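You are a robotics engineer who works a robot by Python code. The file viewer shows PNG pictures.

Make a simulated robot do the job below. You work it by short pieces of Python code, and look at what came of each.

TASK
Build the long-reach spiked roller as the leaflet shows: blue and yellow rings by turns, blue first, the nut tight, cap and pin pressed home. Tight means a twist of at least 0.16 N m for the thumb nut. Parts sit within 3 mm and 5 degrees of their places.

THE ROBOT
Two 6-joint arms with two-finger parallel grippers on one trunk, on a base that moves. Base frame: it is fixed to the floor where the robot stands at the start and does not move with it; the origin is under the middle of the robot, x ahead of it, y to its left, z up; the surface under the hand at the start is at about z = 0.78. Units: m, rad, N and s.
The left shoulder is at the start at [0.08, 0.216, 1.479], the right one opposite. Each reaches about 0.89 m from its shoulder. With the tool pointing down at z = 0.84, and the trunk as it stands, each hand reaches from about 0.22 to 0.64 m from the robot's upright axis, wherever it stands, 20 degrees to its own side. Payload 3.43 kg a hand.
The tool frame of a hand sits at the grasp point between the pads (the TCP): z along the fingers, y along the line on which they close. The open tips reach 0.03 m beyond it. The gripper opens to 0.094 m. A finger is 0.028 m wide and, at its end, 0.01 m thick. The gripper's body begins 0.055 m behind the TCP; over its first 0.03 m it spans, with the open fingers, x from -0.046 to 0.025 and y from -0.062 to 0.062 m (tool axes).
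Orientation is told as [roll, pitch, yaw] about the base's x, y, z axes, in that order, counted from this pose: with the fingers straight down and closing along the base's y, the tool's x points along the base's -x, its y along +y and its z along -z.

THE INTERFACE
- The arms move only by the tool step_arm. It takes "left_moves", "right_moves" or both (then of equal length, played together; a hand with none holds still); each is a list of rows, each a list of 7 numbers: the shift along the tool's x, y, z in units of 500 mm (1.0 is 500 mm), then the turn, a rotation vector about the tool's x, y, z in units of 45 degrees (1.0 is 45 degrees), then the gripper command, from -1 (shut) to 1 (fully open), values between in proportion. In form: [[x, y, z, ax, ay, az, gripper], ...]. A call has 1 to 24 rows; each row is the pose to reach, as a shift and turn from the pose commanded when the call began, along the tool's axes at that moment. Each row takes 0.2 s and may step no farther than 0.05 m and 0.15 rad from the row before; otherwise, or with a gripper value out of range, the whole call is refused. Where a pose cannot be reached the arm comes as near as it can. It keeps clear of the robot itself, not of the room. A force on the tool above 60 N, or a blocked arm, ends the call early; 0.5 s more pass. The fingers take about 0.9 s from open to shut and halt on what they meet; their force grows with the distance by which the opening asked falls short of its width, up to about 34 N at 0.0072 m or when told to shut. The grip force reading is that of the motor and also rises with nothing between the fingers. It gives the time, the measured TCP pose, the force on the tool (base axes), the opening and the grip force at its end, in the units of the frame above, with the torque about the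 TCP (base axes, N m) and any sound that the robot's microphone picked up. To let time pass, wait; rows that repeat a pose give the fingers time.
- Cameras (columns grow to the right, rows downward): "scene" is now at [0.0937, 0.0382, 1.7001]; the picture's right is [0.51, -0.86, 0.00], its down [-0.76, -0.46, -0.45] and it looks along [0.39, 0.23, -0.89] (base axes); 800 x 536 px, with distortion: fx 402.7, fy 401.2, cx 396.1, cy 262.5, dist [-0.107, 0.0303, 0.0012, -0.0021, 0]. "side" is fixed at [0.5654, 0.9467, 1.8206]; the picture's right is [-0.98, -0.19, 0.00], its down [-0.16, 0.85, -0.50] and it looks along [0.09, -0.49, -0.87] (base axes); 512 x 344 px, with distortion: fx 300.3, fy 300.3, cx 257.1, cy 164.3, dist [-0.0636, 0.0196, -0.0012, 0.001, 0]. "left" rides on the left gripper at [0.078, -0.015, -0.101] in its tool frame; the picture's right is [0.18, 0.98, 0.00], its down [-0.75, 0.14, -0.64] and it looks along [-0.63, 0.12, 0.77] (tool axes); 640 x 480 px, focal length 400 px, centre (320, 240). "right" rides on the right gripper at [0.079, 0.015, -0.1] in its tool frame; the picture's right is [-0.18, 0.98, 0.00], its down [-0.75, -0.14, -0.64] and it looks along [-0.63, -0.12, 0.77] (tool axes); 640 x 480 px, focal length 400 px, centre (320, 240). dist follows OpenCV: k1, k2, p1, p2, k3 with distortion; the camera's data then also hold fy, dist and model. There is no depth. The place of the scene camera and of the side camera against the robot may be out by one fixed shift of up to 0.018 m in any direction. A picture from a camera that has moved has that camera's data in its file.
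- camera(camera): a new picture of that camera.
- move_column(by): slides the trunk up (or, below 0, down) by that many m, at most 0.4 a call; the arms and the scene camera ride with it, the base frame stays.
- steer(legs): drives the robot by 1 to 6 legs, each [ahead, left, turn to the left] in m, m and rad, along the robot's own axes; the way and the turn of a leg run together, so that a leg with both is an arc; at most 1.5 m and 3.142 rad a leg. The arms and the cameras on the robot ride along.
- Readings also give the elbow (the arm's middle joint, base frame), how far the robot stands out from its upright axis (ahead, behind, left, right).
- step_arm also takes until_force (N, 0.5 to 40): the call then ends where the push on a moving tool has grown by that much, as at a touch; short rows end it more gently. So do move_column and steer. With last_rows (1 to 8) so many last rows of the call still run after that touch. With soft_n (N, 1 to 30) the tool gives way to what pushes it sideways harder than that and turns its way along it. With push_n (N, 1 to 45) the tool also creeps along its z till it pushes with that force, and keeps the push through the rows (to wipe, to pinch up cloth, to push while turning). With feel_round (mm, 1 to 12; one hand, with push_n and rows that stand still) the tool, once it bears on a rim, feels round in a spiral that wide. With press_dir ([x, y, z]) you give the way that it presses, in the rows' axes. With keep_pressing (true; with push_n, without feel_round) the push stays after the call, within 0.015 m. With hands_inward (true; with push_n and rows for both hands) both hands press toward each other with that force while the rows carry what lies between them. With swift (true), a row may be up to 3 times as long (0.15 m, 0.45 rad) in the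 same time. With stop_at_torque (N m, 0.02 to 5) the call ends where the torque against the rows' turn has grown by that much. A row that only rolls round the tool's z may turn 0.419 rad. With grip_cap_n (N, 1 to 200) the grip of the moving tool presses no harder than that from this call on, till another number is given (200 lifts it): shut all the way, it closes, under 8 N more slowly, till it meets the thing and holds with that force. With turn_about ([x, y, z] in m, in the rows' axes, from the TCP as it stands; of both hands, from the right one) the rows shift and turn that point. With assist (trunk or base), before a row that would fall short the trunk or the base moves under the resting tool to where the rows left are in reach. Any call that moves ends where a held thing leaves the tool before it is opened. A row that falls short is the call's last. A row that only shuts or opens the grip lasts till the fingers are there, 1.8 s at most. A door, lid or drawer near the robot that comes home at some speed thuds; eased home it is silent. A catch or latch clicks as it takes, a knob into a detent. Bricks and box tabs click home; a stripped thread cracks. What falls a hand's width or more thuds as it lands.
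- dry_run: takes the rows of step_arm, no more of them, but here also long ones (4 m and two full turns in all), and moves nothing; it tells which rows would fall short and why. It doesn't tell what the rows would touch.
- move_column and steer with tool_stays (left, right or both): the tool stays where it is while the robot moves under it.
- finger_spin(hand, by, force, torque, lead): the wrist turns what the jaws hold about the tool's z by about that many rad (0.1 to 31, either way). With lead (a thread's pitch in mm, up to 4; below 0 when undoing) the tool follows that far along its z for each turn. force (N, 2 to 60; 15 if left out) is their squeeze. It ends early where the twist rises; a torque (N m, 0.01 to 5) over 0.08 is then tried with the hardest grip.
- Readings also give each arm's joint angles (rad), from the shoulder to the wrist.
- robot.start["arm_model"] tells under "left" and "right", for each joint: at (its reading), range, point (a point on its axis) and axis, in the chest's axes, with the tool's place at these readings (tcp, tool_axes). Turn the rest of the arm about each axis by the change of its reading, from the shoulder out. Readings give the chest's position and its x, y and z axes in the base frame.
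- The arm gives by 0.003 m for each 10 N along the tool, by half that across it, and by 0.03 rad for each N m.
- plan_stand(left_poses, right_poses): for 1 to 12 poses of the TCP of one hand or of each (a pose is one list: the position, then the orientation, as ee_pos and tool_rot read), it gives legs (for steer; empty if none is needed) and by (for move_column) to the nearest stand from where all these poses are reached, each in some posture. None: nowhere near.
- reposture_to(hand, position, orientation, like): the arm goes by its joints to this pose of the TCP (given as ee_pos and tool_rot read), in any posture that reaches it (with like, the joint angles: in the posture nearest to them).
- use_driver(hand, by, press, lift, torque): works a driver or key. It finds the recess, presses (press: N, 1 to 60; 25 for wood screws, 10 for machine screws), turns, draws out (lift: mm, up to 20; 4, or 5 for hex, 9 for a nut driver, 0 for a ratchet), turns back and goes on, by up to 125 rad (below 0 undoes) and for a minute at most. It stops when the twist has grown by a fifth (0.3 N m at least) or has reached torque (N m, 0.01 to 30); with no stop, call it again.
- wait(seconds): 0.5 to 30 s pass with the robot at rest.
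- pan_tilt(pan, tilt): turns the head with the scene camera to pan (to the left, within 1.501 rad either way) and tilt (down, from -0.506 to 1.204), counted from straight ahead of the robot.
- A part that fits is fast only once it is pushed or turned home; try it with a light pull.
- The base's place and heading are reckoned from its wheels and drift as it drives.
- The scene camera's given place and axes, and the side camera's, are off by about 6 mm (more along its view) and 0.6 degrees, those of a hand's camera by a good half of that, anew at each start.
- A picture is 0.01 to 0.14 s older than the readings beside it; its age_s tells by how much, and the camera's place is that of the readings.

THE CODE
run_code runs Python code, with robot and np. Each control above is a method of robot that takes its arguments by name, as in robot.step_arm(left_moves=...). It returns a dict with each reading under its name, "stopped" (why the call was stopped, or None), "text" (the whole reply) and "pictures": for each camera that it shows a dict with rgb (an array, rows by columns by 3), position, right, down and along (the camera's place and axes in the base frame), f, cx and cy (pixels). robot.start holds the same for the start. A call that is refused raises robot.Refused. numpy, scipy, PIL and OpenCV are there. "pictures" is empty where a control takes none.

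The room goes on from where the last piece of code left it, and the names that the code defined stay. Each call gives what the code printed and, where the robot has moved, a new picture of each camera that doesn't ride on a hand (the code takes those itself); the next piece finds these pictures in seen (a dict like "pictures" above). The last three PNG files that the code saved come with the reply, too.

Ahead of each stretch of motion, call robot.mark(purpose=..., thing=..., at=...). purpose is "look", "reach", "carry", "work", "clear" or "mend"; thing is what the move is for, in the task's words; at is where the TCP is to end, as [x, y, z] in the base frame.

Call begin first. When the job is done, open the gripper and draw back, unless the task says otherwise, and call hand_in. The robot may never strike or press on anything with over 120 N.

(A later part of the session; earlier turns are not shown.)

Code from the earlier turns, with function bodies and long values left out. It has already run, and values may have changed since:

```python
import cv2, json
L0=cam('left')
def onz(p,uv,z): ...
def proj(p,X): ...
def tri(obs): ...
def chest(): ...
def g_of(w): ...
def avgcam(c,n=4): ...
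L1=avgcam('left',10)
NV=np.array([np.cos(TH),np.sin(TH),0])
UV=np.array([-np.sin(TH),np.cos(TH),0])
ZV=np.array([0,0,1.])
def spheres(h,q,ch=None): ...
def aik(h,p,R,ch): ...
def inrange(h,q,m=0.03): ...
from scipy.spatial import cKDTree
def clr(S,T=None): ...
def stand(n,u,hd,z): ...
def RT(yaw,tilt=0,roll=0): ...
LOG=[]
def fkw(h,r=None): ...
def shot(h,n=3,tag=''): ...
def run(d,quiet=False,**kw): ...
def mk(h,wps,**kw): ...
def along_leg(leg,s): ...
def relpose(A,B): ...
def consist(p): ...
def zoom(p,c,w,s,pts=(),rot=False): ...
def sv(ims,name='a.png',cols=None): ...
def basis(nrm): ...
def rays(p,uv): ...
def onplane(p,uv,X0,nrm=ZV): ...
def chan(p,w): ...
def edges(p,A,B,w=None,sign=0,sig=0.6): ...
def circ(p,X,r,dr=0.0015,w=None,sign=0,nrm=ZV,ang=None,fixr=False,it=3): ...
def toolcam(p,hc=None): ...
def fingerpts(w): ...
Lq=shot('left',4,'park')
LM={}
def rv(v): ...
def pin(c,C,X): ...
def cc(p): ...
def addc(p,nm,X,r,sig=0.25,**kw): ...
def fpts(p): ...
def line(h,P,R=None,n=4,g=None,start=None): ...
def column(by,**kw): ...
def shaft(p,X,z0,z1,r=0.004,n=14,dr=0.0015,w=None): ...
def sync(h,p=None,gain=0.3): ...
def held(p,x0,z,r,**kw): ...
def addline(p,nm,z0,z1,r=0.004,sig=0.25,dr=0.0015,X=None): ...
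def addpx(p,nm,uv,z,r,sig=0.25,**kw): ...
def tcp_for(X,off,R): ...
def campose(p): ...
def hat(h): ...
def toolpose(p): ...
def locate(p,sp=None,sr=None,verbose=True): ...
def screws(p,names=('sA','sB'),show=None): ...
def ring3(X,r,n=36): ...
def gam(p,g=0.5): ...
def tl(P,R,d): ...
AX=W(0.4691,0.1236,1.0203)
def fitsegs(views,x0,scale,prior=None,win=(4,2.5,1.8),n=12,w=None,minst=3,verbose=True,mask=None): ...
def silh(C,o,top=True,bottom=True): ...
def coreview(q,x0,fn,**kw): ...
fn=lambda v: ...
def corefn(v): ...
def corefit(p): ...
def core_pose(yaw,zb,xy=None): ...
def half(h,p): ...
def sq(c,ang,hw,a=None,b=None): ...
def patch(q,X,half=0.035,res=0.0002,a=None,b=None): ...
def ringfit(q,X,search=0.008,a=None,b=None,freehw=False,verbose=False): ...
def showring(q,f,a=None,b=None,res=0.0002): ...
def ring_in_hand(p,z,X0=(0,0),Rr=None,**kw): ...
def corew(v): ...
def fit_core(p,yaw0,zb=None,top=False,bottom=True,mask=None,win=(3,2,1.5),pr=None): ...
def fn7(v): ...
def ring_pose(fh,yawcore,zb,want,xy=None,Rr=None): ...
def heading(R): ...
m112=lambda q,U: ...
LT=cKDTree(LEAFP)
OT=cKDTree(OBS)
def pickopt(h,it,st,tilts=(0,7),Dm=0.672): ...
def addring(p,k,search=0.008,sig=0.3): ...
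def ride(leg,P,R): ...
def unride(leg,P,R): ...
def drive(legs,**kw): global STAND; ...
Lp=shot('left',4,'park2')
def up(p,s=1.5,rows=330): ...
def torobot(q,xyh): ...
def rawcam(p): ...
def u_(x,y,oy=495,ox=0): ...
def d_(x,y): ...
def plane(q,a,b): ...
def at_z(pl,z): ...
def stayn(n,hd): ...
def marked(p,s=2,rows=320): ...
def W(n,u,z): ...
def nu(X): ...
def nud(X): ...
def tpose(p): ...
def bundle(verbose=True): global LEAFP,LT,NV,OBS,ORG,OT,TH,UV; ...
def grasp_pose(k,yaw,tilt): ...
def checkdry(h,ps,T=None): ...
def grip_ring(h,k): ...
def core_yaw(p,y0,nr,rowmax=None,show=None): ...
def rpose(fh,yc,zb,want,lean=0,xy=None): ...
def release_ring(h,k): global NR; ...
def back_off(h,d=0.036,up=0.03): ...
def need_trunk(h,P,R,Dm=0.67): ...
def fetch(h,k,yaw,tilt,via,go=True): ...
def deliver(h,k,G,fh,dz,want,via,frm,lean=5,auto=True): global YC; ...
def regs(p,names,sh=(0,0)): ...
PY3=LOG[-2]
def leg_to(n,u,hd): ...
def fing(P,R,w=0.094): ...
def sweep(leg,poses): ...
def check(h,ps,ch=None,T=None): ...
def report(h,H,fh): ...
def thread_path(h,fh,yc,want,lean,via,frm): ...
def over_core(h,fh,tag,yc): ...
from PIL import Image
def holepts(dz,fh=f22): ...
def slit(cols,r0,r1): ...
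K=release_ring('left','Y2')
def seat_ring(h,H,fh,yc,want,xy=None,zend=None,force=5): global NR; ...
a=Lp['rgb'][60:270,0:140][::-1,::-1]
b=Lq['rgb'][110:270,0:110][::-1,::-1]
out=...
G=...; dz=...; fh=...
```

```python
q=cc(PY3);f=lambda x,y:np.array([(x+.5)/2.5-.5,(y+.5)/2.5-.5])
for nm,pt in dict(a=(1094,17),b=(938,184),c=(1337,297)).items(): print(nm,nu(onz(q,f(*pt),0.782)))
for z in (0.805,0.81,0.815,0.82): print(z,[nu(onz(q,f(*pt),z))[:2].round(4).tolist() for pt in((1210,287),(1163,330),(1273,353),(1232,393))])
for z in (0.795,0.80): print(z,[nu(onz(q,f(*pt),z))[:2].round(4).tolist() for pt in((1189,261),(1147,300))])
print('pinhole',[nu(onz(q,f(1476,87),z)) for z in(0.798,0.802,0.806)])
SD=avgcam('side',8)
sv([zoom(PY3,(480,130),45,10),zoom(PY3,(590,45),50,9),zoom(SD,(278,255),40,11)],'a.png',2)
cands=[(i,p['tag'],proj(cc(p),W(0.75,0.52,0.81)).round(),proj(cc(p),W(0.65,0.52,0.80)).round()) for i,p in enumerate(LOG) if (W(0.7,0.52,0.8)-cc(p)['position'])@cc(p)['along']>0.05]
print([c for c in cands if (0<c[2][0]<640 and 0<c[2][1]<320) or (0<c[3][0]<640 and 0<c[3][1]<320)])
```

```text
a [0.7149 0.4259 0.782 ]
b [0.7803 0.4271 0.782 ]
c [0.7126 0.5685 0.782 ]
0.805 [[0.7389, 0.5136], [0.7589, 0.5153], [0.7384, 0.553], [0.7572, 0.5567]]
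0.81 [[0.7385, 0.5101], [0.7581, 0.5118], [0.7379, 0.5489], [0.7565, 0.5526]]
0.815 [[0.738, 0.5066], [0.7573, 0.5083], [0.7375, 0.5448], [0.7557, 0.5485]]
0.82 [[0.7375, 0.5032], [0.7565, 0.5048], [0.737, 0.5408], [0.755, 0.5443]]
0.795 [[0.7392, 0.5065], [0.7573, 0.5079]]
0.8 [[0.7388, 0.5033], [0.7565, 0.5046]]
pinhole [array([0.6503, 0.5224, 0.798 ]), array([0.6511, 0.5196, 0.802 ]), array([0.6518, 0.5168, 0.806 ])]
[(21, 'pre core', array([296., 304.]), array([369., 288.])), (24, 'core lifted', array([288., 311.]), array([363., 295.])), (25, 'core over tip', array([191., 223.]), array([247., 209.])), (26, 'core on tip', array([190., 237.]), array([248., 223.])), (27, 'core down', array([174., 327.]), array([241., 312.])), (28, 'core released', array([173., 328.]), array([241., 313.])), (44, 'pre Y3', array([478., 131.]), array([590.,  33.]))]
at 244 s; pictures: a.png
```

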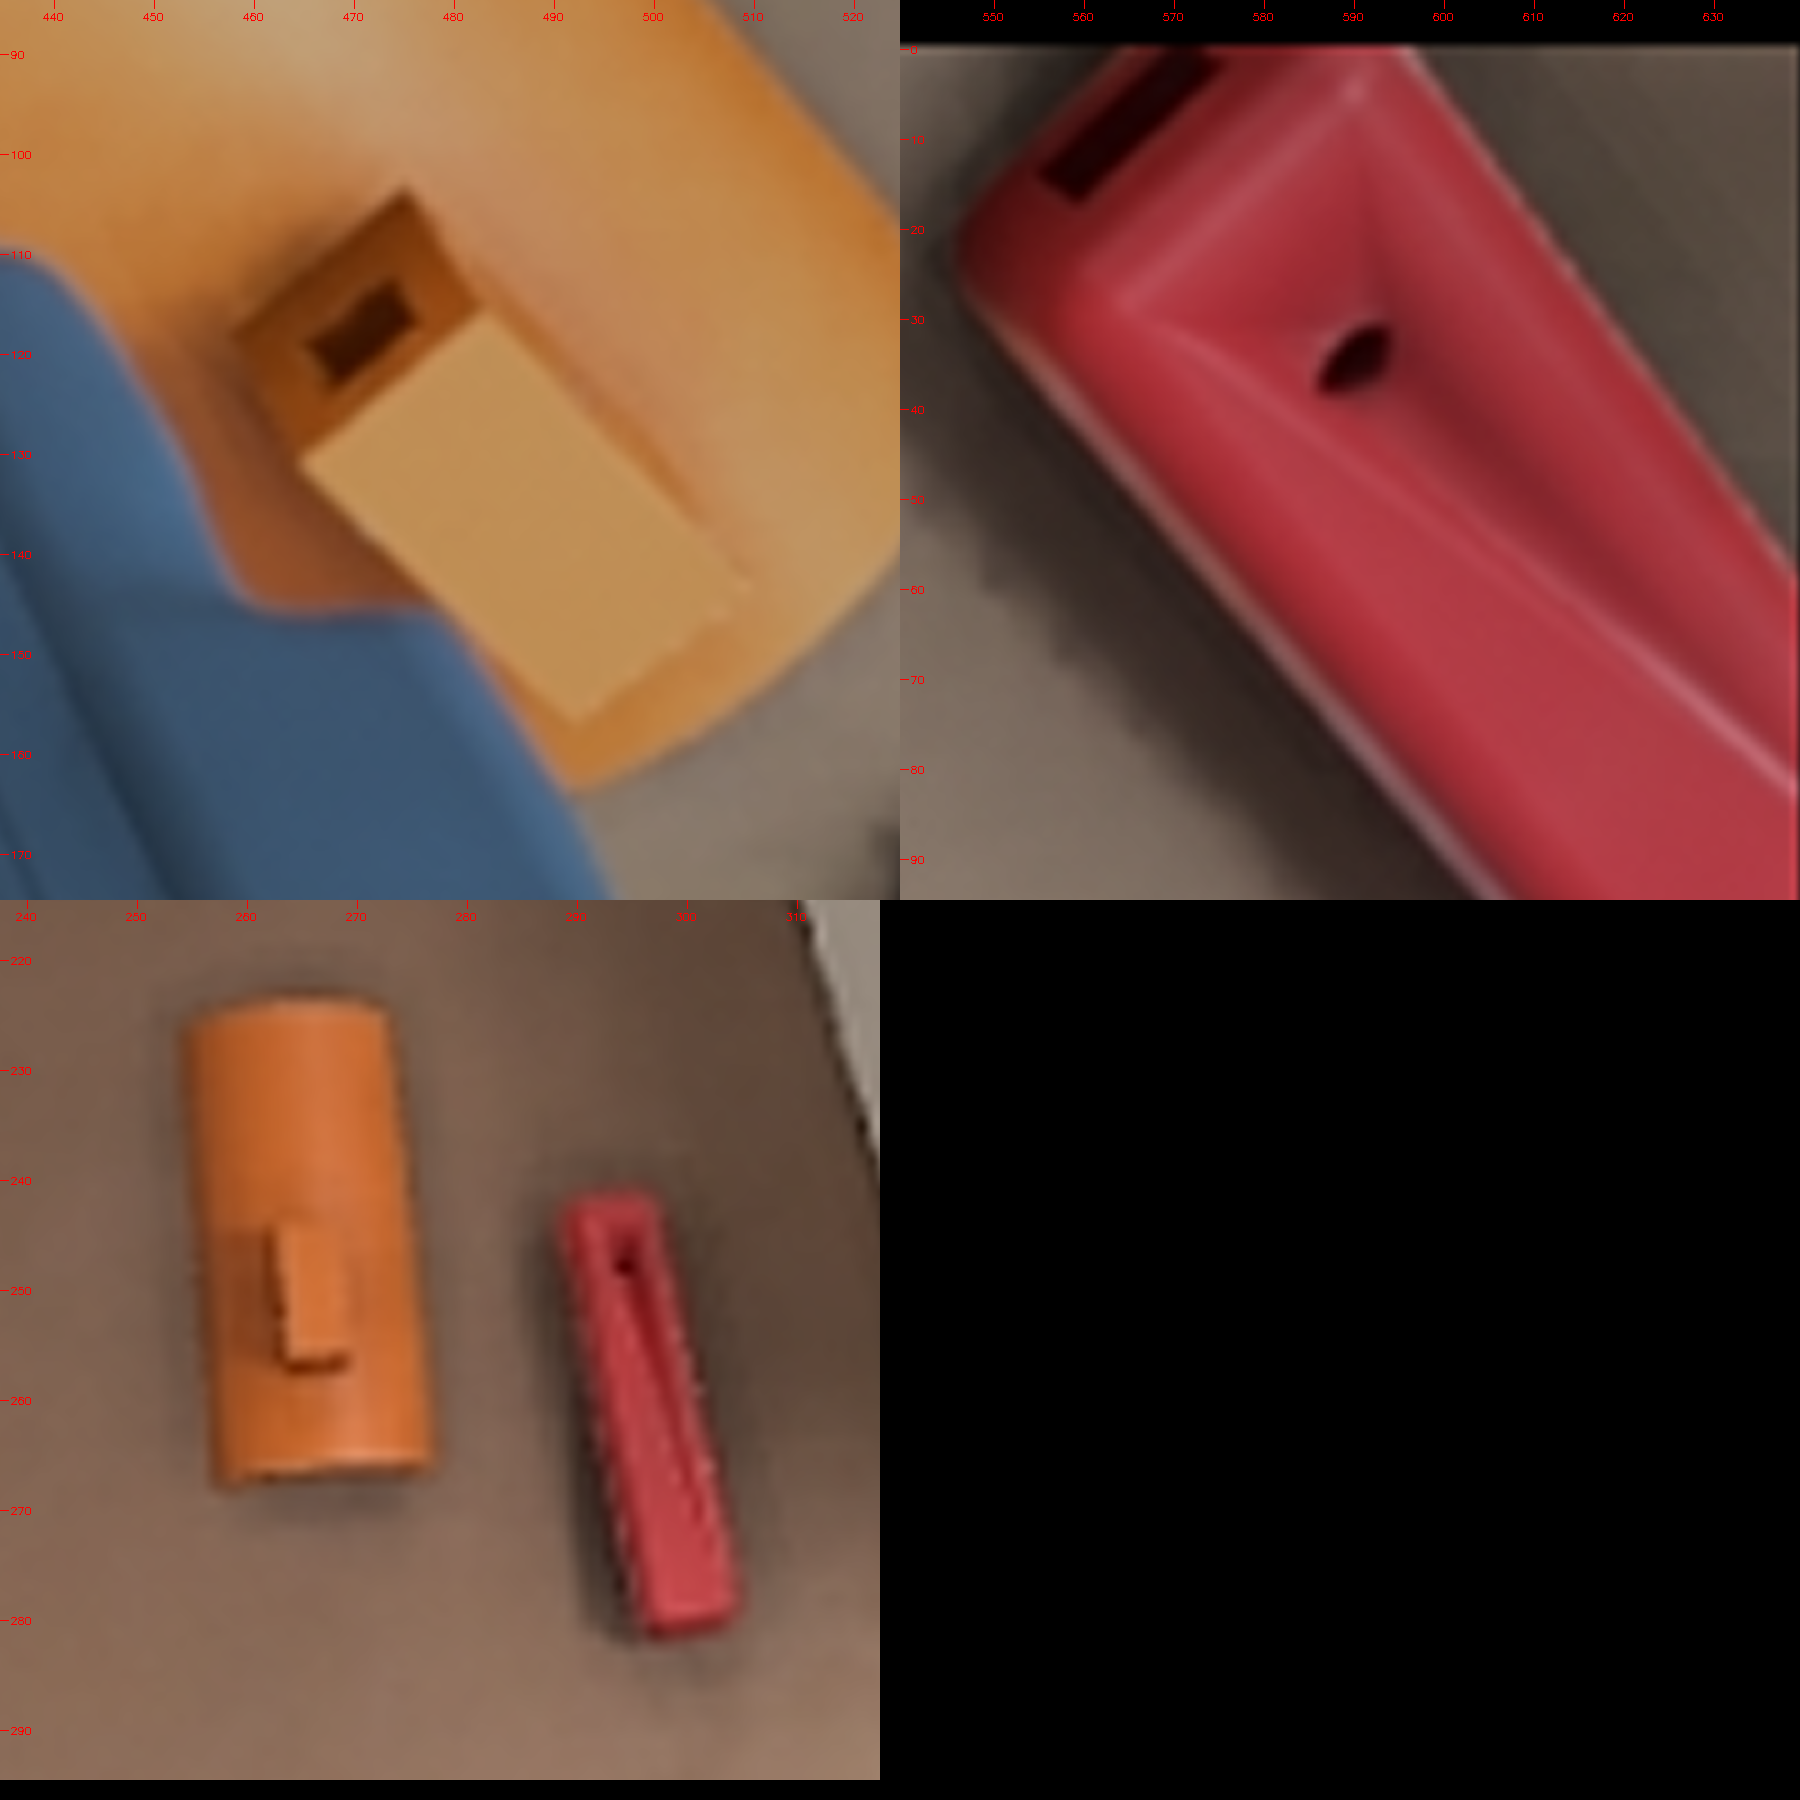

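```python
GO=np.array([0.7475,0.505,0.808])   # hole mouth centre as the guard lies
def guard_pick(al,ut=0.527):
    R=RT(-90,al);a=np.radians(al);z=0.7995+0.03*np.cos(a)+0.014*np.sin(a)
    return W(0.7475,ut+0.03*np.sin(a),z),R
def guard_place(al,zb,ut=0.527):
    P,R=guard_pick(al,ut);Q=rv(NV*np.pi/2);return W(0.4696,0.0718,zb)+Q@(P-W(*GO)),Q@R
print(nud(rv(NV*np.pi/2)@UV),nud(rv(NV*np.pi/2)@ZV))
c,C=chest()
for al in (15,20,25,30,35,40,45):
    P,R=guard_pick(al);dz=need_trunk('left',P,R,0.675);ch=(c+ZV*dz,C);q=aik('left',P,R,ch)
    print(al,nu(P),round(dz,3),round(clr(spheres('left',q,ch),OT),3),q.round(2),inrange('left',q))
BAR=np.array([W(0.469+a,u,0.92) for u in np.arange(-0.18,0.07,0.005) for a in(-0.008,0,0.008)]);BT=cKDTree(BAR)
for st in [(0.12,-0.236,40),(0.13,-0.18,25),(0.14,-0.14,15),(0.145,-0.1,5),(0.145,-0.18,10),(0.145,-0.22,0),(0.145,-0.16,-5)]:
    ch=stand(*st,1.505);shr=nu(ch[0]+ch[1]@[0.08,-0.216,0])[:2];shl=nu(ch[0]+ch[1]@[0.08,0.216,0])[:2]
    print(st,'stay',round(stayn(st[0],st[2]),3),'R to axle,nut,cap,blk1',[round(np.linalg.norm(shr-nu(X)[:2]),3) for X in(AX,LM['nut'],W(0.655,0.105,0),LM['blk1'])],'L',shl.round(3))
    for al in (20,30,40):
        o=[]
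        for zb in(0.92,1.045):
            P,R=guard_place(al,zb);q=aik('left',P,R,ch);o.append((q[[0,1,3,4,5,6]].round(2).tolist(),inrange('left',q),round(clr(spheres('left',q,ch),BT),3)) if q is not None else None)
        print('   ',al,o)
```

```text
[-0. -0.  1.] [-0. -1.  0.]
15 [0.7475 0.5348 0.8321] 0 0.033 [ 1.44  0.39  0.    0.79  0.23 -1.33 -2.18] True
20 [0.7475 0.5373 0.8325] 0 0.045 [ 1.48  0.46  0.    0.67  0.3  -1.33 -2.25] True
25 [0.7475 0.5397 0.8326] -0.006 0.056 [ 1.51  0.53  0.    0.54  0.36 -1.34 -2.31] True
30 [0.7475 0.542  0.8325] -0.025 0.046 [ 1.54  0.55  0.    0.54  0.42 -1.43 -2.34] True
35 [0.7475 0.5442 0.8321] -0.046 0.035 [ 1.57  0.57  0.    0.54  0.47 -1.52 -2.36] True
40 [0.7475 0.5463 0.8315] -0.069 0.021 [ 1.6   0.59  0.    0.54  0.52 -1.62 -2.37] True
45 [0.7475 0.5482 0.8306] -0.093 0.008 [ 1.62  0.62  0.    0.54  0.57 -1.71 -2.37] True
(0.12, -0.236, 40) stay 0.275 R to axle,nut,cap,blk1 [np.float64(0.496), np.float64(0.466), np.float64(0.565), np.float64(0.543)] L [ 0.042 -0.019]
    20 [([-0.98, 0.38, 0.79, -1.14, -1.68, -1.09], True, np.float64(0.011)), ([-0.98, 0.25, 1.39, -1.23, -1.86, -1.54], True, np.float64(0.136))]
    30 [([-0.95, 0.3, 1.04, -1.0, -1.67, -1.24], True, np.float64(0.029)), ([-0.95, 0.24, 1.52, -1.08, -1.88, -1.61], True, np.float64(0.154))]
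    40 [([-0.9, 0.25, 1.22, -0.85, -1.66, -1.36], True, np.float64(0.047)), ([-0.9, 0.24, 1.63, -0.92, -1.91, -1.67], True, np.float64(0.172))]
(0.13, -0.18, 25) stay 0.291 R to axle,nut,cap,blk1 [np.float64(0.497), np.float64(0.481), np.float64(0.575), np.float64(0.56)] L [0.111 0.05 ]
    20 [([-0.93, 0.23, 1.01, -1.05, -1.89, -1.06], True, np.float64(0.011)), ([-0.93, 0.14, 1.53, -1.23, -2.07, -1.5], False, np.float64(0.136))]
    30 [([-0.9, 0.16, 1.23, -0.94, -1.87, -1.17], True, np.float64(0.029)), ([-0.9, 0.13, 1.67, -1.09, -2.08, -1.54], False, np.float64(0.154))]
    40 [([-0.85, 0.11, 1.4, -0.82, -1.84, -1.25], True, np.float64(0.047)), ([-0.85, 0.12, 1.78, -0.94, -2.1, -1.58], False, np.float64(0.172))]
(0.14, -0.14, 15) stay 0.299 R to axle,nut,cap,blk1 [np.float64(0.492), np.float64(0.489), np.float64(0.577), np.float64(0.57)] L [0.161 0.089]
    20 [([-0.91, 0.16, 1.1, -0.98, -2.02, -1.01], False, np.float64(0.011)), ([-0.91, 0.08, 1.6, -1.22, -2.22, -1.45], False, np.float64(0.136))]
    30 [([-0.88, 0.09, 1.31, -0.89, -2.0, -1.08], False, np.float64(0.029)), ([-0.88, 0.07, 1.74, -1.09, -2.22, -1.47], False, np.float64(0.154))]
    40 [([-0.83, 0.04, 1.49, -0.77, -1.96, -1.15], True, np.float64(0.047)), ([-0.83, 0.05, 1.87, -0.95, -2.22, -1.49], False, np.float64(0.172))]
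(0.145, -0.1, 5) stay 0.297 R to axle,nut,cap,blk1 [np.float64(0.487), np.float64(0.503), np.float64(0.583), np.float64(0.587)] L [0.206 0.122]
    20 [([-0.88, 0.13, 1.15, -0.9, -2.14, -0.93], False, np.float64(0.011)), ([-0.88, 0.05, 1.64, -1.2, -2.35, -1.39], False, np.float64(0.136))]
    30 [([-0.85, 0.06, 1.36, -0.82, -2.11, -0.98], False, np.float64(0.029)), ([-0.85, 0.03, 1.78, -1.07, -2.35, -1.39], False, np.float64(0.154))]
    40 [([-0.8, -0.01, 1.54, -0.72, -2.07, -1.03], False, np.float64(0.047)), ([-0.8, 0.01, 1.92, -0.93, -2.34, -1.39], False, np.float64(0.172))]
(0.145, -0.18, 10) stay 0.301 R to axle,nut,cap,blk1 [np.float64(0.544), np.float64(0.53), np.float64(0.624), np.float64(0.608)] L [0.186 0.047]
    20 [([-0.77, 0.03, 1.27, -1.03, -2.0, -1.07], False, np.float64(0.011)), ([-0.77, -0.04, 1.75, -1.24, -2.17, -1.49], False, np.float64(0.136))]
    30 [([-0.73, -0.03, 1.46, -0.92, -1.96, -1.14], True, np.float64(0.029)), ([-0.73, -0.05, 1.88, -1.1, -2.17, -1.52], False, np.float64(0.154))]
    40 [([-0.67, -0.08, 1.62, -0.8, -1.92, -1.21], True, np.float64(0.047)), ([-0.67, -0.07, 2.0, -0.96, -2.18, -1.55], False, np.float64(0.172))]
(0.145, -0.22, 0) stay 0.292 R to axle,nut,cap,blk1 [np.float64(0.61), np.float64(0.595), np.float64(0.691), np.float64(0.671)] L [ 0.225 -0.004]
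    20 [([-0.52, -0.14, 1.45, -1.06, -1.94, -1.12], True, np.float64(0.011)), ([-0.52, -0.2, 1.91, -1.24, -2.11, -1.52], False, np.float64(0.136))]
    30 [([-0.47, -0.19, 1.62, -0.95, -1.9, -1.19], True, np.float64(0.029)), ([-0.47, -0.22, 2.03, -1.1, -2.1, -1.56], False, np.float64(0.154))]
    40 [([-0.4, -0.24, 1.76, -0.82, -1.85, -1.27], True, np.float64(0.047)), ([-0.4, -0.22, 2.15, -0.95, -2.1, -1.6], False, np.float64(0.172))]
(0.145, -0.16, -5) stay 0.297 R to axle,nut,cap,blk1 [np.float64(0.57), np.float64(0.575), np.float64(0.663), np.float64(0.656)] L [0.244 0.048]
    20 [([-0.62, -0.1, 1.41, -0.97, -2.09, -1.01], False, np.float64(0.011)), ([-0.62, -0.16, 1.87, -1.23, -2.28, -1.45], False, np.float64(0.136))]
    30 [([-0.58, -0.16, 1.59, -0.87, -2.05, -1.07], False, np.float64(0.029)), ([-0.58, -0.18, 2.0, -1.09, -2.27, -1.46], False, np.float64(0.154))]
    40 [([-0.52, -0.21, 1.74, -0.76, -1.99, -1.12], False, np.float64(0.047)), ([-0.52, -0.2, 2.12, -0.95, -2.25, -1.47], False, np.float64(0.172))]
at 244 s; pictures: none, as the robot has not moved
```

```python
sv([zoom(SD,(320,230),80,7)])
print('side cam check',proj(SD,LM['blk1']),proj(SD,W(0.7149,0.4259,0.782)),proj(SD,W(0.7126,0.5685,0.782)),proj(SD,W(0.7803,0.4271,0.782)))
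res=[]
for hd in (-75,-65,-52,-40,-25):
    n=0.297-stayn(0,hd)
    for u in (0.0,0.08,0.14,0.2,0.285):
        ch=stand(n,u,hd,1.505);shl=nu(ch[0]+ch[1]@[0.08,0.216,0])[:2];o=[]
        for ug in(0.535,0.56):
          for tl in(0,-10,-20):
            R=RT(95,tl);P=W(0.649,ug,0.784)-R@[0,0,0.03]
            wr=nu(P-R@[0,0,0.205]);r=np.linalg.norm(wr[:2]-shl);z=min(1.505,wr[2]+np.sqrt(max(0.675**2-r*r,0)));c2=stand(n,u,hd,z);q=aik('left',P,R,c2)
            o.append(f"{int(clr(spheres('left',q,c2),LT)*1e3)}@{z:.2f}"+('' if inrange('left',q) else '!') if q is not None else '-')
        print(hd,round(n,3),u,shl.round(3),o,'place d',round(np.linalg.norm(shl-[0.469,-0.235]),2),'pin d',round(np.linalg.norm(shl-[0.66,-0.137]),2))
```

```text
side cam check [251.7143 124.2387] [274.793  227.7341] [280.2382 268.5808] [256.5579 229.5598]
-75 0.156 0.0 [ 0.385 -0.021] ['-38@1.30!', '-31@1.19!', '-', '-40@1.24!', '-61@1.05!', '-'] place d 0.23 pin d 0.3
-75 0.156 0.08 [0.385 0.059] ['-2@1.42!', '-20@1.36!', '-38@1.29!', '-11@1.39!', '-33@1.32!', '-33@1.23!'] place d 0.31 pin d 0.34
-75 0.156 0.14 [0.385 0.119] ['15@1.48!', '3@1.44!', '-18@1.38!', '12@1.46!', '-4@1.41!', '-29@1.35!'] place d 0.36 pin d 0.38
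-75 0.156 0.2 [0.385 0.179] ['3@1.50!', '18@1.50!', '2@1.45!', '18@1.50!', '15@1.47!', '-5@1.43!'] place d 0.42 pin d 0.42
-75 0.156 0.285 [0.385 0.264] ['-18@1.50!', '-11@1.50!', '3@1.50!', '-13@1.50!', '-1@1.50!', '17@1.50!'] place d 0.51 pin d 0.49
-65 0.148 0.0 [0.378 0.019] ['-21@1.36!', '-36@1.29!', '-37@1.18!', '-35@1.32!', '-38@1.23!', '-51@1.00!'] place d 0.27 pin d 0.32
-65 0.148 0.08 [0.378 0.099] ['9@1.46!', '-6@1.41!', '-31@1.35!', '2@1.43!', '-15@1.38!', '-41@1.31!'] place d 0.35 pin d 0.37
-65 0.148 0.14 [0.378 0.159] ['15@1.50!', '12@1.47!', '-6@1.43!', '18@1.49!', '7@1.45!', '-14@1.40!'] place d 0.4 pin d 0.41
-65 0.148 0.2 [0.378 0.219] ['-9@1.50!', '5@1.50!', '10@1.48!', '0@1.50!', '20@1.50!', '6@1.46!'] place d 0.46 pin d 0.45
-65 0.148 0.285 [0.378 0.304] ['-24@1.50!', '-19@1.50!', '-11@1.50!', '-19@1.50!', '-13@1.50!', '0@1.50!'] place d 0.55 pin d 0.52
-52 0.145 0.0 [0.365 0.07 ] ['-3@1.42!', '-23@1.36!', '-37@1.29!', '-13@1.39!', '-35@1.32!', '-37@1.24!'] place d 0.32 pin d 0.36
-52 0.145 0.08 [0.365 0.15 ] ['15@1.50!', '6@1.46!', '-14@1.41!', '12@1.47!', '0@1.43!', '-22@1.38!'] place d 0.4 pin d 0.41
-52 0.145 0.14 [0.365 0.21 ] ['-4@1.50', '14@1.50', '4@1.47!', '6@1.50', '15@1.49!', '0@1.45!'] place d 0.46 pin d 0.46
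-52 0.145 0.2 [0.365 0.27 ] ['-18@1.50', '-10@1.50', '4@1.50', '-13@1.50', '-1@1.50', '12@1.50'] place d 0.52 pin d 0.5
-52 0.145 0.285 [0.365 0.355] ['-28@1.50', '-26@1.50', '-23@1.50', '-26@1.50', '-21@1.50', '-16@1.50'] place d 0.6 pin d 0.57
-40 0.142 0.0 [0.342 0.114] ['1@1.45', '-11@1.40', '-37@1.34', '-2@1.42', '-22@1.37', '-35@1.30'] place d 0.37 pin d 0.41
-40 0.142 0.08 [0.342 0.194] ['6@1.50', '9@1.48', '-5@1.44', '14@1.50', '5@1.46', '-13@1.41'] place d 0.45 pin d 0.46
-40 0.142 0.14 [0.342 0.254] ['-13@1.50', '-1@1.50', '5@1.49', '-4@1.50', '12@1.50', '3@1.47'] place d 0.51 pin d 0.5
-40 0.142 0.2 [0.342 0.314] ['-25@1.50', '-18@1.50', '-9@1.50', '-19@1.50', '-10@1.50', '2@1.50'] place d 0.56 pin d 0.55
-40 0.142 0.285 [0.342 0.399] ['-27@1.50', '-30@1.50', '-28@1.50', '-28@1.50', '-27@1.50', '-22@1.50'] place d 0.65 pin d 0.62
-25 0.136 0.0 [0.3   0.162] ['0@1.46', '-11@1.42', '-30@1.37', '-4@1.44', '-16@1.39', '-36@1.34'] place d 0.43 pin d 0.47
-25 0.136 0.08 [0.3   0.242] ['0@1.50', '4@1.49', '-9@1.45', '9@1.50', '2@1.47', '-12@1.43'] place d 0.51 pin d 0.52
-25 0.136 0.14 [0.3   0.302] ['-17@1.50', '-8@1.50', '0@1.50', '-10@1.50', '2@1.50', '-1@1.48'] place d 0.56 pin d 0.57
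-25 0.136 0.2 [0.3   0.362] ['-23@1.50', '-21@1.50', '-15@1.50', '-21@1.50', '-15@1.50', '-5@1.50'] place d 0.62 pin d 0.62
-25 0.136 0.285 [0.3   0.447] ['-30@1.50', '-27@1.50', '-30@1.50', '-26@1.50', '-26@1.50', '-26@1.50'] place d 0.7 pin d 0.69
at 244 s; pictures: a.png
```

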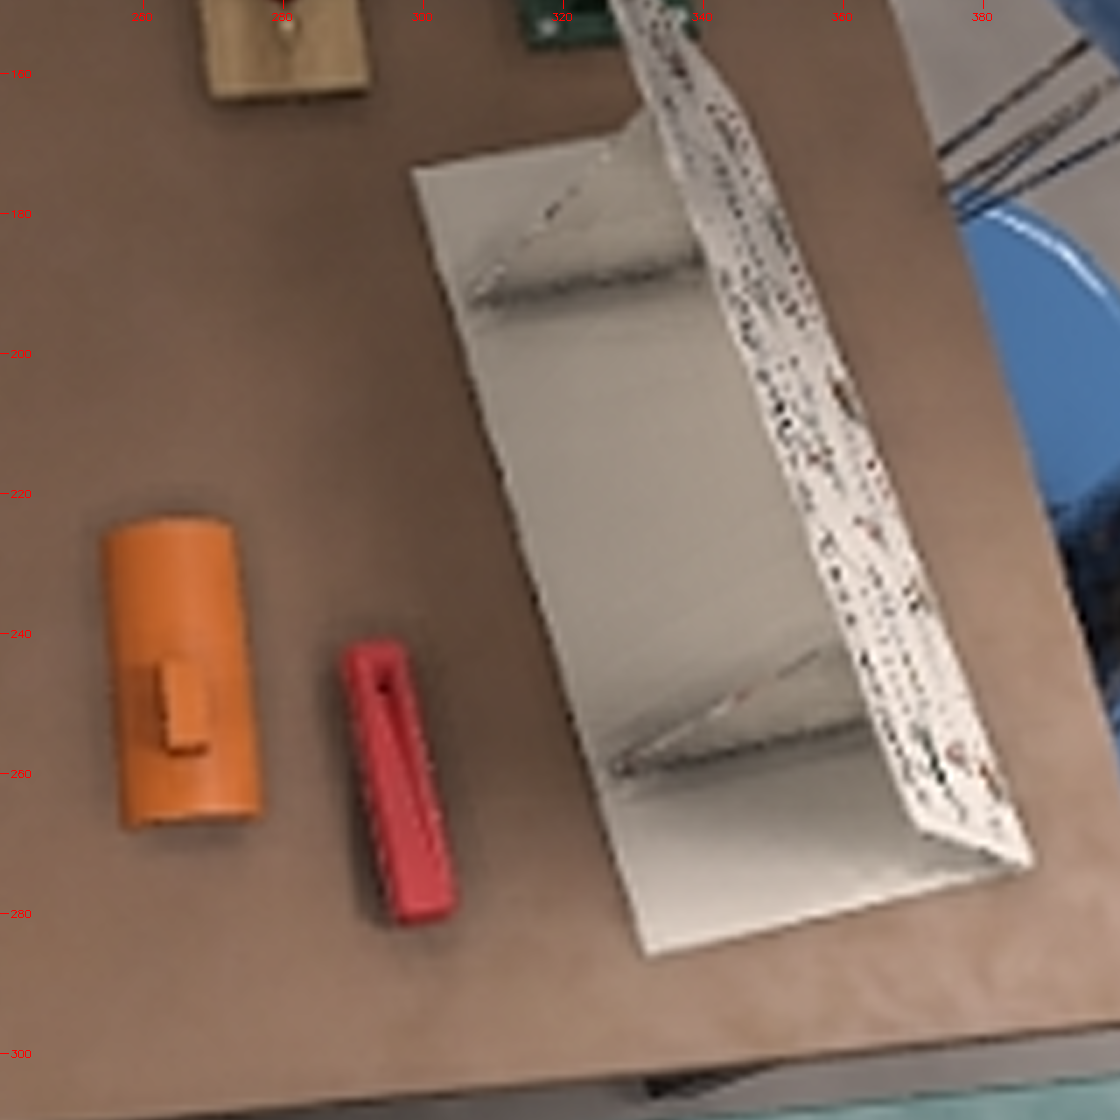

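```python
AL=24
half('left',K)
Pg,Rg=guard_pick(AL,0.528);print(nu(Pg),aik('left',Pg,Rg,chest()))
Pp=Pg-Rg[:,2]*0.07
ps=mk('left',[back_off('left',-0.036,0.02),(W(0.62,0.09,1.04),RT(-70,8),g_of(0.07)),(W(0.775,0.28,1.03),RT(-82,12),g_of(0.045)),(W(0.79,0.50,0.975),RT(-88,20),None),(Pp,Rg,None)],blend=0.03)
print([round(float(clr(spheres('left',aik('left',P,R,chest())),OT)),3) for P,R,g in ps])
if checkdry('left',ps):
    robot.mark(purpose='reach',thing='guard',at=Pg.tolist())
    r=run({'left':ps})
    PG=shot('left',5,'pre guard');Image.fromarray(PG['rgb']).resize((1280,960),Image.LANCZOS).save('a.png')
```

```text
[0.7475 0.5402 0.8326] [ 1.509   0.5367  0.      0.5038  0.3543 -1.305  -2.3151]
[0.045, 0.065, 0.075, 0.071, 0.067, 0.071, 0.068, 0.061, 0.054, 0.047, 0.044, 0.042, 0.04, 0.039, 0.04, 0.045, 0.047, 0.048, 0.05, 0.052]
rows 20 leaflet clearance 0.039 at 13 max dq 0.15 q_end [ 1.56  0.44  0.    0.89  0.33 -1.6  -2.26]
t 249.6 stopped: None
  left [0.558, 0.7504, 0.8964] [ -0.1 -24.  -74.2] F [-0.1, -0.8, -0.3] T [0.03, -0.02, 0.0] open 0.0469 ff 0.0
  >> ["left joints allow a turn about the tool's z of: [0.698, -5.236]", 'stops so far: 1']
at 250 s; pictures: scene, side, a.png
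```

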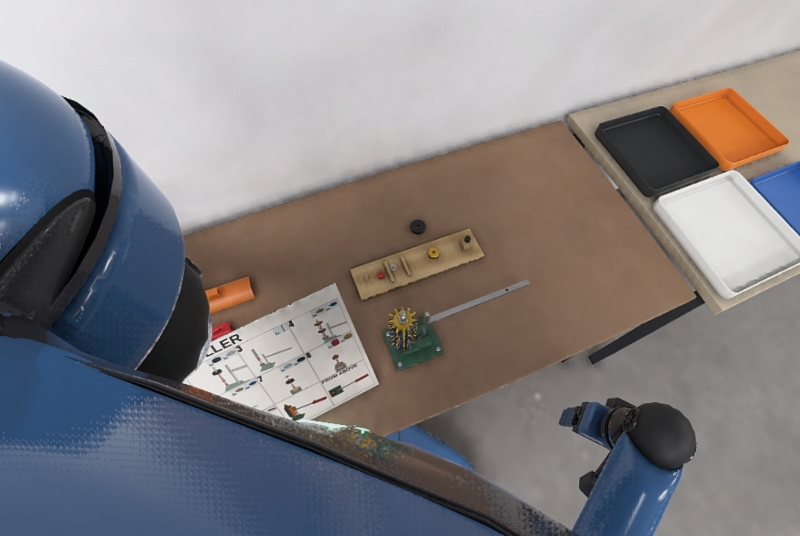

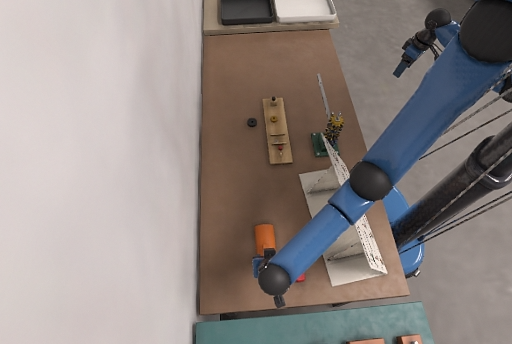

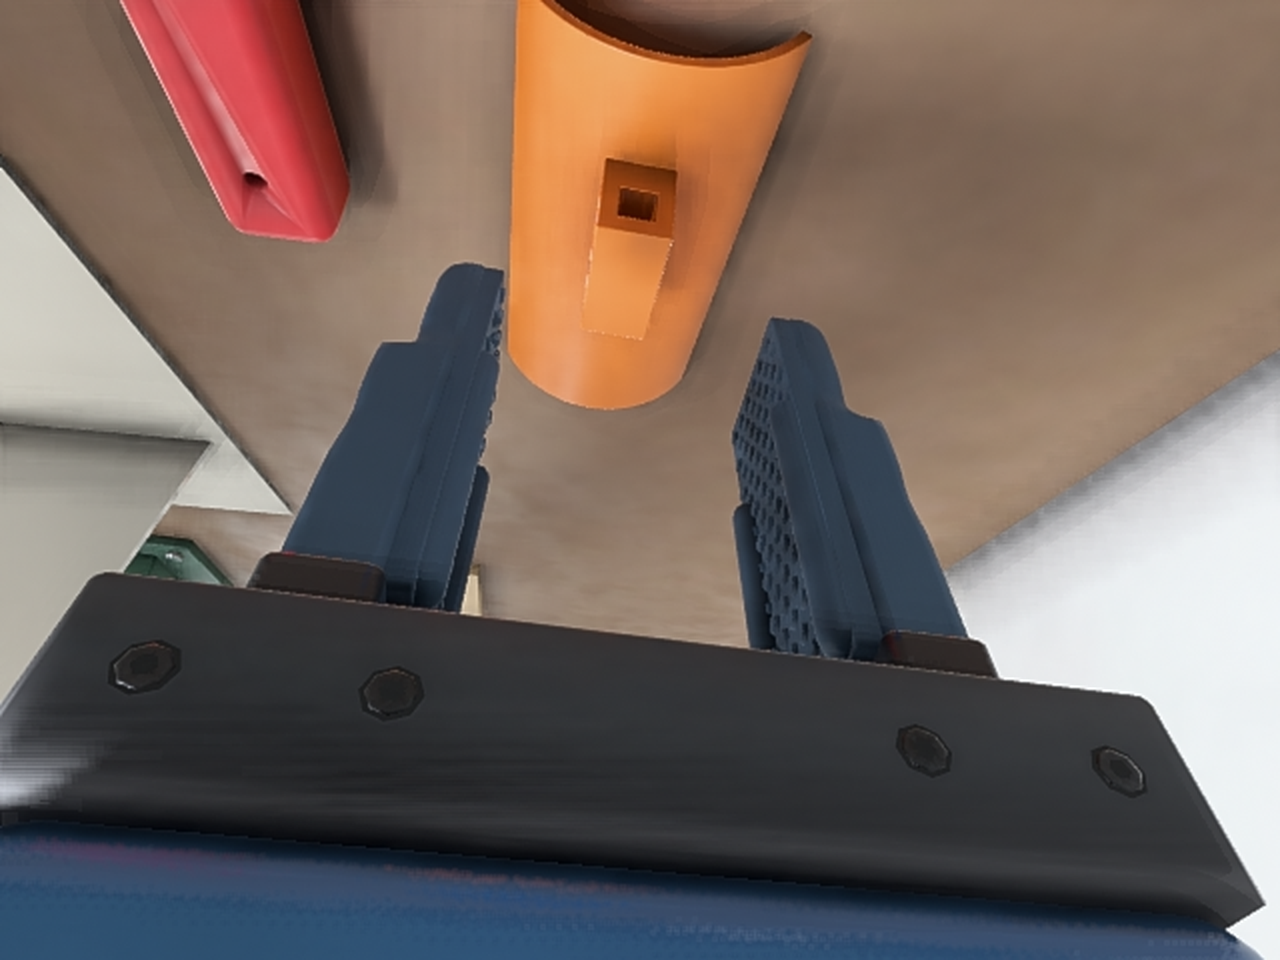

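```python
f2_=lambda x,y:np.array([(x+.5)/2-.5,(y+.5)/2-.5])
qa,qb=cc(PY3),cc(PG)
pairs={'top -u -n':((483,115.3),f2_(582,331)),'top -u +n':((464.6,130.8),f2_(643,339)),'top +u -n':((509.5,143.2),f2_(596,226)),'top +u +n':((492.3,156.8),f2_(673,238))}
for k,(a,b) in pairs.items():
    X,e=tri([(qa,np.array(a)),(qb,b)]);print(k,nu(X),np.round(e,4))
X,e=tri([(qa,f(1476,87)),(qb,f2_(255,179))]);print('pin hole',nu(X),np.round(e,4))
def blockP(x):
    # n,u0,u1,z0,z1,hw,yaw,hole hw n,hole z0,hole z1
    Q=rv(ZV*np.radians(x[6]));o=W(x[0],0.525,0)
    return lambda a,u,z:o+Q@(a*NV+(u-0.525)*UV)+z*ZV
def segsA(x):
    p=blockP(x);n,u0,u1,z0,z1,hw,_,hh,h0,h1=x[:10];d=x[10:13]@np.array([NV,UV,ZV])
    S=[(p(-hw,u0,z1),p(hw,u0,z1)),(p(-hw,u0,z0),p(-hw,u0,z1)),(p(hw,u0,z0),p(hw,u0,z1)),(p(hw,u0,z1),p(hw,u0+0.02,z1)),(p(-hw,u0,z1),p(-hw,u1-0.01,z1)),(p(0,u1,z1),p(hw,u1,z1)),
       (p(-hh,u0,h0),p(hh,u0,h0)),(p(-hh,u0,h1),p(hh,u0,h1)),(p(-hh,u0,h0),p(-hh,u0,h1)),(p(hh,u0,h0),p(hh,u0,h1))]
    return [(a+d,b+d) for a,b in S]
def segsB(x):
    p=blockP(x);n,u0,u1,z0,z1,hw,_,hh,h0,h1=x[:10]
    return [(p(-hw,u1,z1),p(hw,u1,z1)),(p(-hw,u1,z0),p(-hw,u1,z1)),(p(hw,u1,z0),p(hw,u1,z1)),(p(hw,u0,z1),p(hw,u1,z1)),(p(-hw,u0,z1),p(-hw,u1,z1)),(p(-hw,u0,z1),p(hw,u0,z1)),(p(-hw,u1,z0),p(hw,u1,z0)),
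       (p(-hh,u1,h0),p(hh,u1,h0)),(p(-hh,u1,h1),p(hh,u1,h1)),(p(-hh,u1,h0),p(-hh,u1,h1)),(p(hh,u1,h0),p(hh,u1,h1))]
sv([zoom(PG,(318,125),55,9)])
```

```text
top -u -n [0.7389 0.5011 0.8233] [0.0009 0.0009]
top -u +n [0.7562 0.5018 0.8231] [0.0005 0.0005]
top +u -n [0.738  0.5409 0.8227] [0.0004 0.0004]
top +u +n [0.7556 0.5419 0.8228] [0.001 0.001]
pin hole [0.6519 0.517  0.8056] [0.0002 0.0002]
at 250 s; pictures: a.png
```

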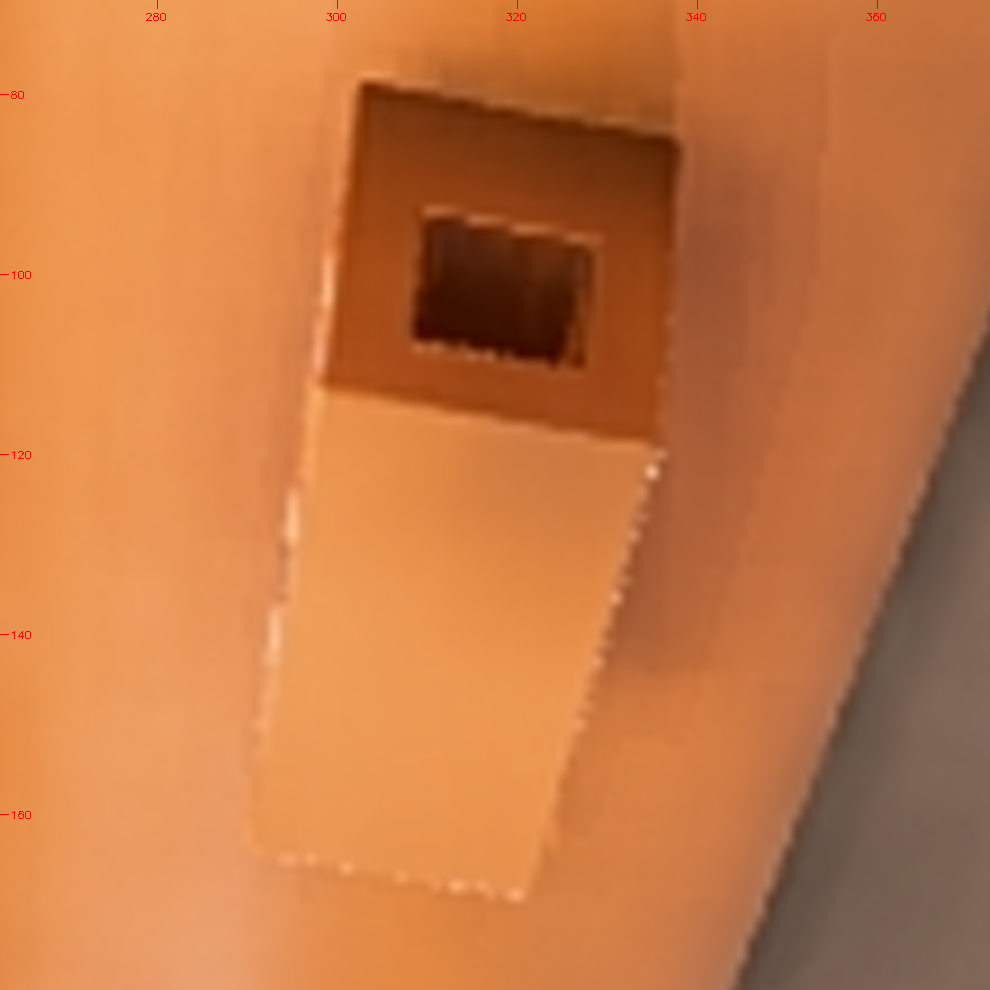

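```python
x0=np.array([0.7473,0.5015,0.5415,0.8025,0.8228,0.009,0.8,0.0045,0.8098,0.8183,0,0,0])
xg,Es=fitsegs([(qa,segsA),(qb,segsB)],x0,[1e-3]*6+[1]+[1e-3]*6,prior=[5e-3]*6+[5]+[5e-3]*3+[8e-4]*3,win=(3.5,2.5,1.8))
sv([zoom(PY3,(480,130),45,9,Es[0]),zoom(PG,(318,125),55,8,Es[1])])
print('guard corner +n,+u',nu(onz(qb,f2_(808,32),0.780)),'crown top end',[nu(onz(qb,f2_(690,67),z)) for z in(0.80,0.803)],'crown bottom end',nu(onz(qb,f2_(605,408),0.803)))
# post size
for i in (70,73,-2):
    p=LOG[i];print(p['tag'],proj(cc(p),LM['post']))
```

```text
fit [ 0.7474  0.5022  0.5423  0.8018  0.8237  0.0089  0.7267  0.0042  0.8108  0.8193 -0.0006 -0.0002 -0.0014] sd [0.0001 0.001  0.0008 0.0009 0.0008 0.0001 0.2492 0.0001 0.0009 0.0008 0.0002 0.0016 0.0015] med res px 0.18 n 265
guard corner +n,+u [0.7798 0.5693 0.78  ] crown top end [array([0.7531, 0.5689, 0.8   ]), array([0.7527, 0.571 , 0.803 ])] crown bottom end [0.7541 0.4294 0.803 ]
Y2 released [242.6721 267.2874]
B4 released [271.0996 263.2588]
Y1 released [247.4778 231.6985]
at 250 s; pictures: a.png
```

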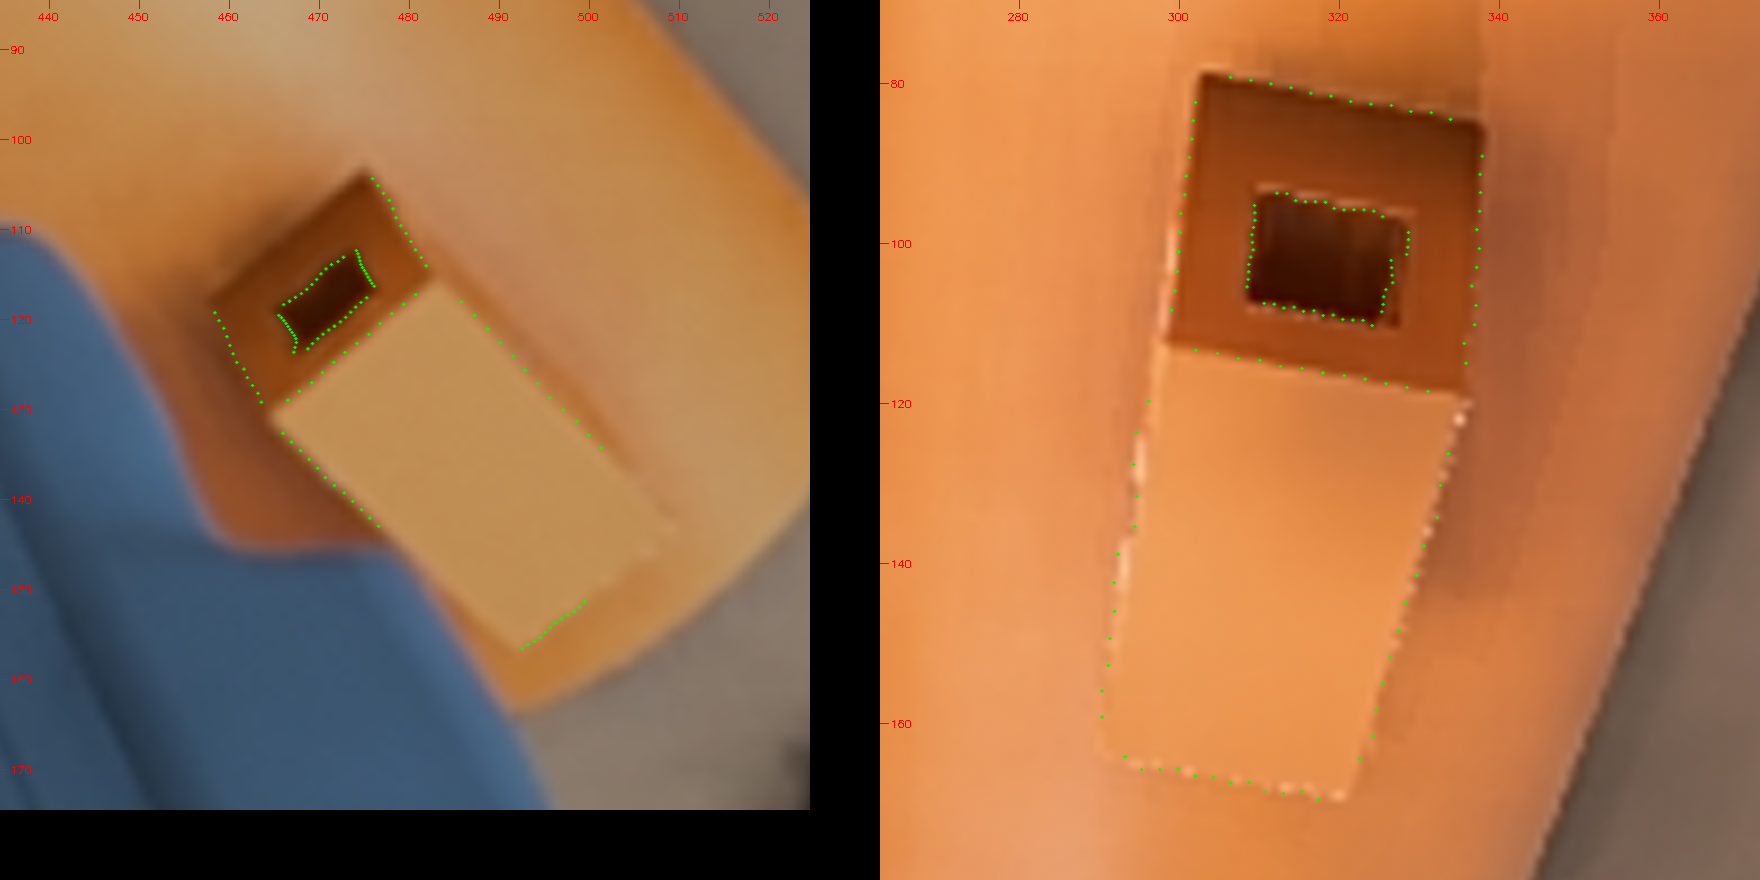

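```python
half('left',PG)
Rg=RT(-89.3,AL);Pg=W(0.7473,0.5395,0.838)
ps=line('left',Pg+Rg[:,2]*-0.03,Rg,2,g_of(0.036))+line('left',Pg+Rg[:,2]*-0.008,Rg,1,g_of(0.034),start=(Pg-Rg[:,2]*0.03,Rg))+[(Pg,Rg,g_of(0.034))]
r=run({'left':ps})
if not r['stopped']:
    r=run({'left':[(Pg,Rg,-1.)]},grip_cap_n=30)
    GG=shot('left',5,'grip guard');Image.fromarray(GG['rgb']).resize((1280,960),Image.LANCZOS).save('a.png');print(nu(tpose(GG)[0]))
```

```text
t 250.9 stopped: None
  left [0.5669, 0.7231, 0.8377] [ -0.2 -23.9 -73.6] F [-0.4, -0.3, 0.4] T [0.02, 0.0, 0.0] open 0.0338 ff 0.2
  >> ["left joints allow a turn about the tool's z of: [0.698, -5.236]", 'stops so far: 1']
t 252.1 stopped: None
  left [0.5671, 0.7229, 0.8373] [ -0.2 -23.9 -73.6] F [0.1, 0.2, 1.3] T [0.02, 0.0, -0.02] open 0.0174 ff 28.0
  >> ["left joints allow a turn about the tool's z of: [0.698, -5.236]", 'stops so far: 1']
[0.7474 0.5398 0.8373]
at 252 s; pictures: scene, side, a.png
```

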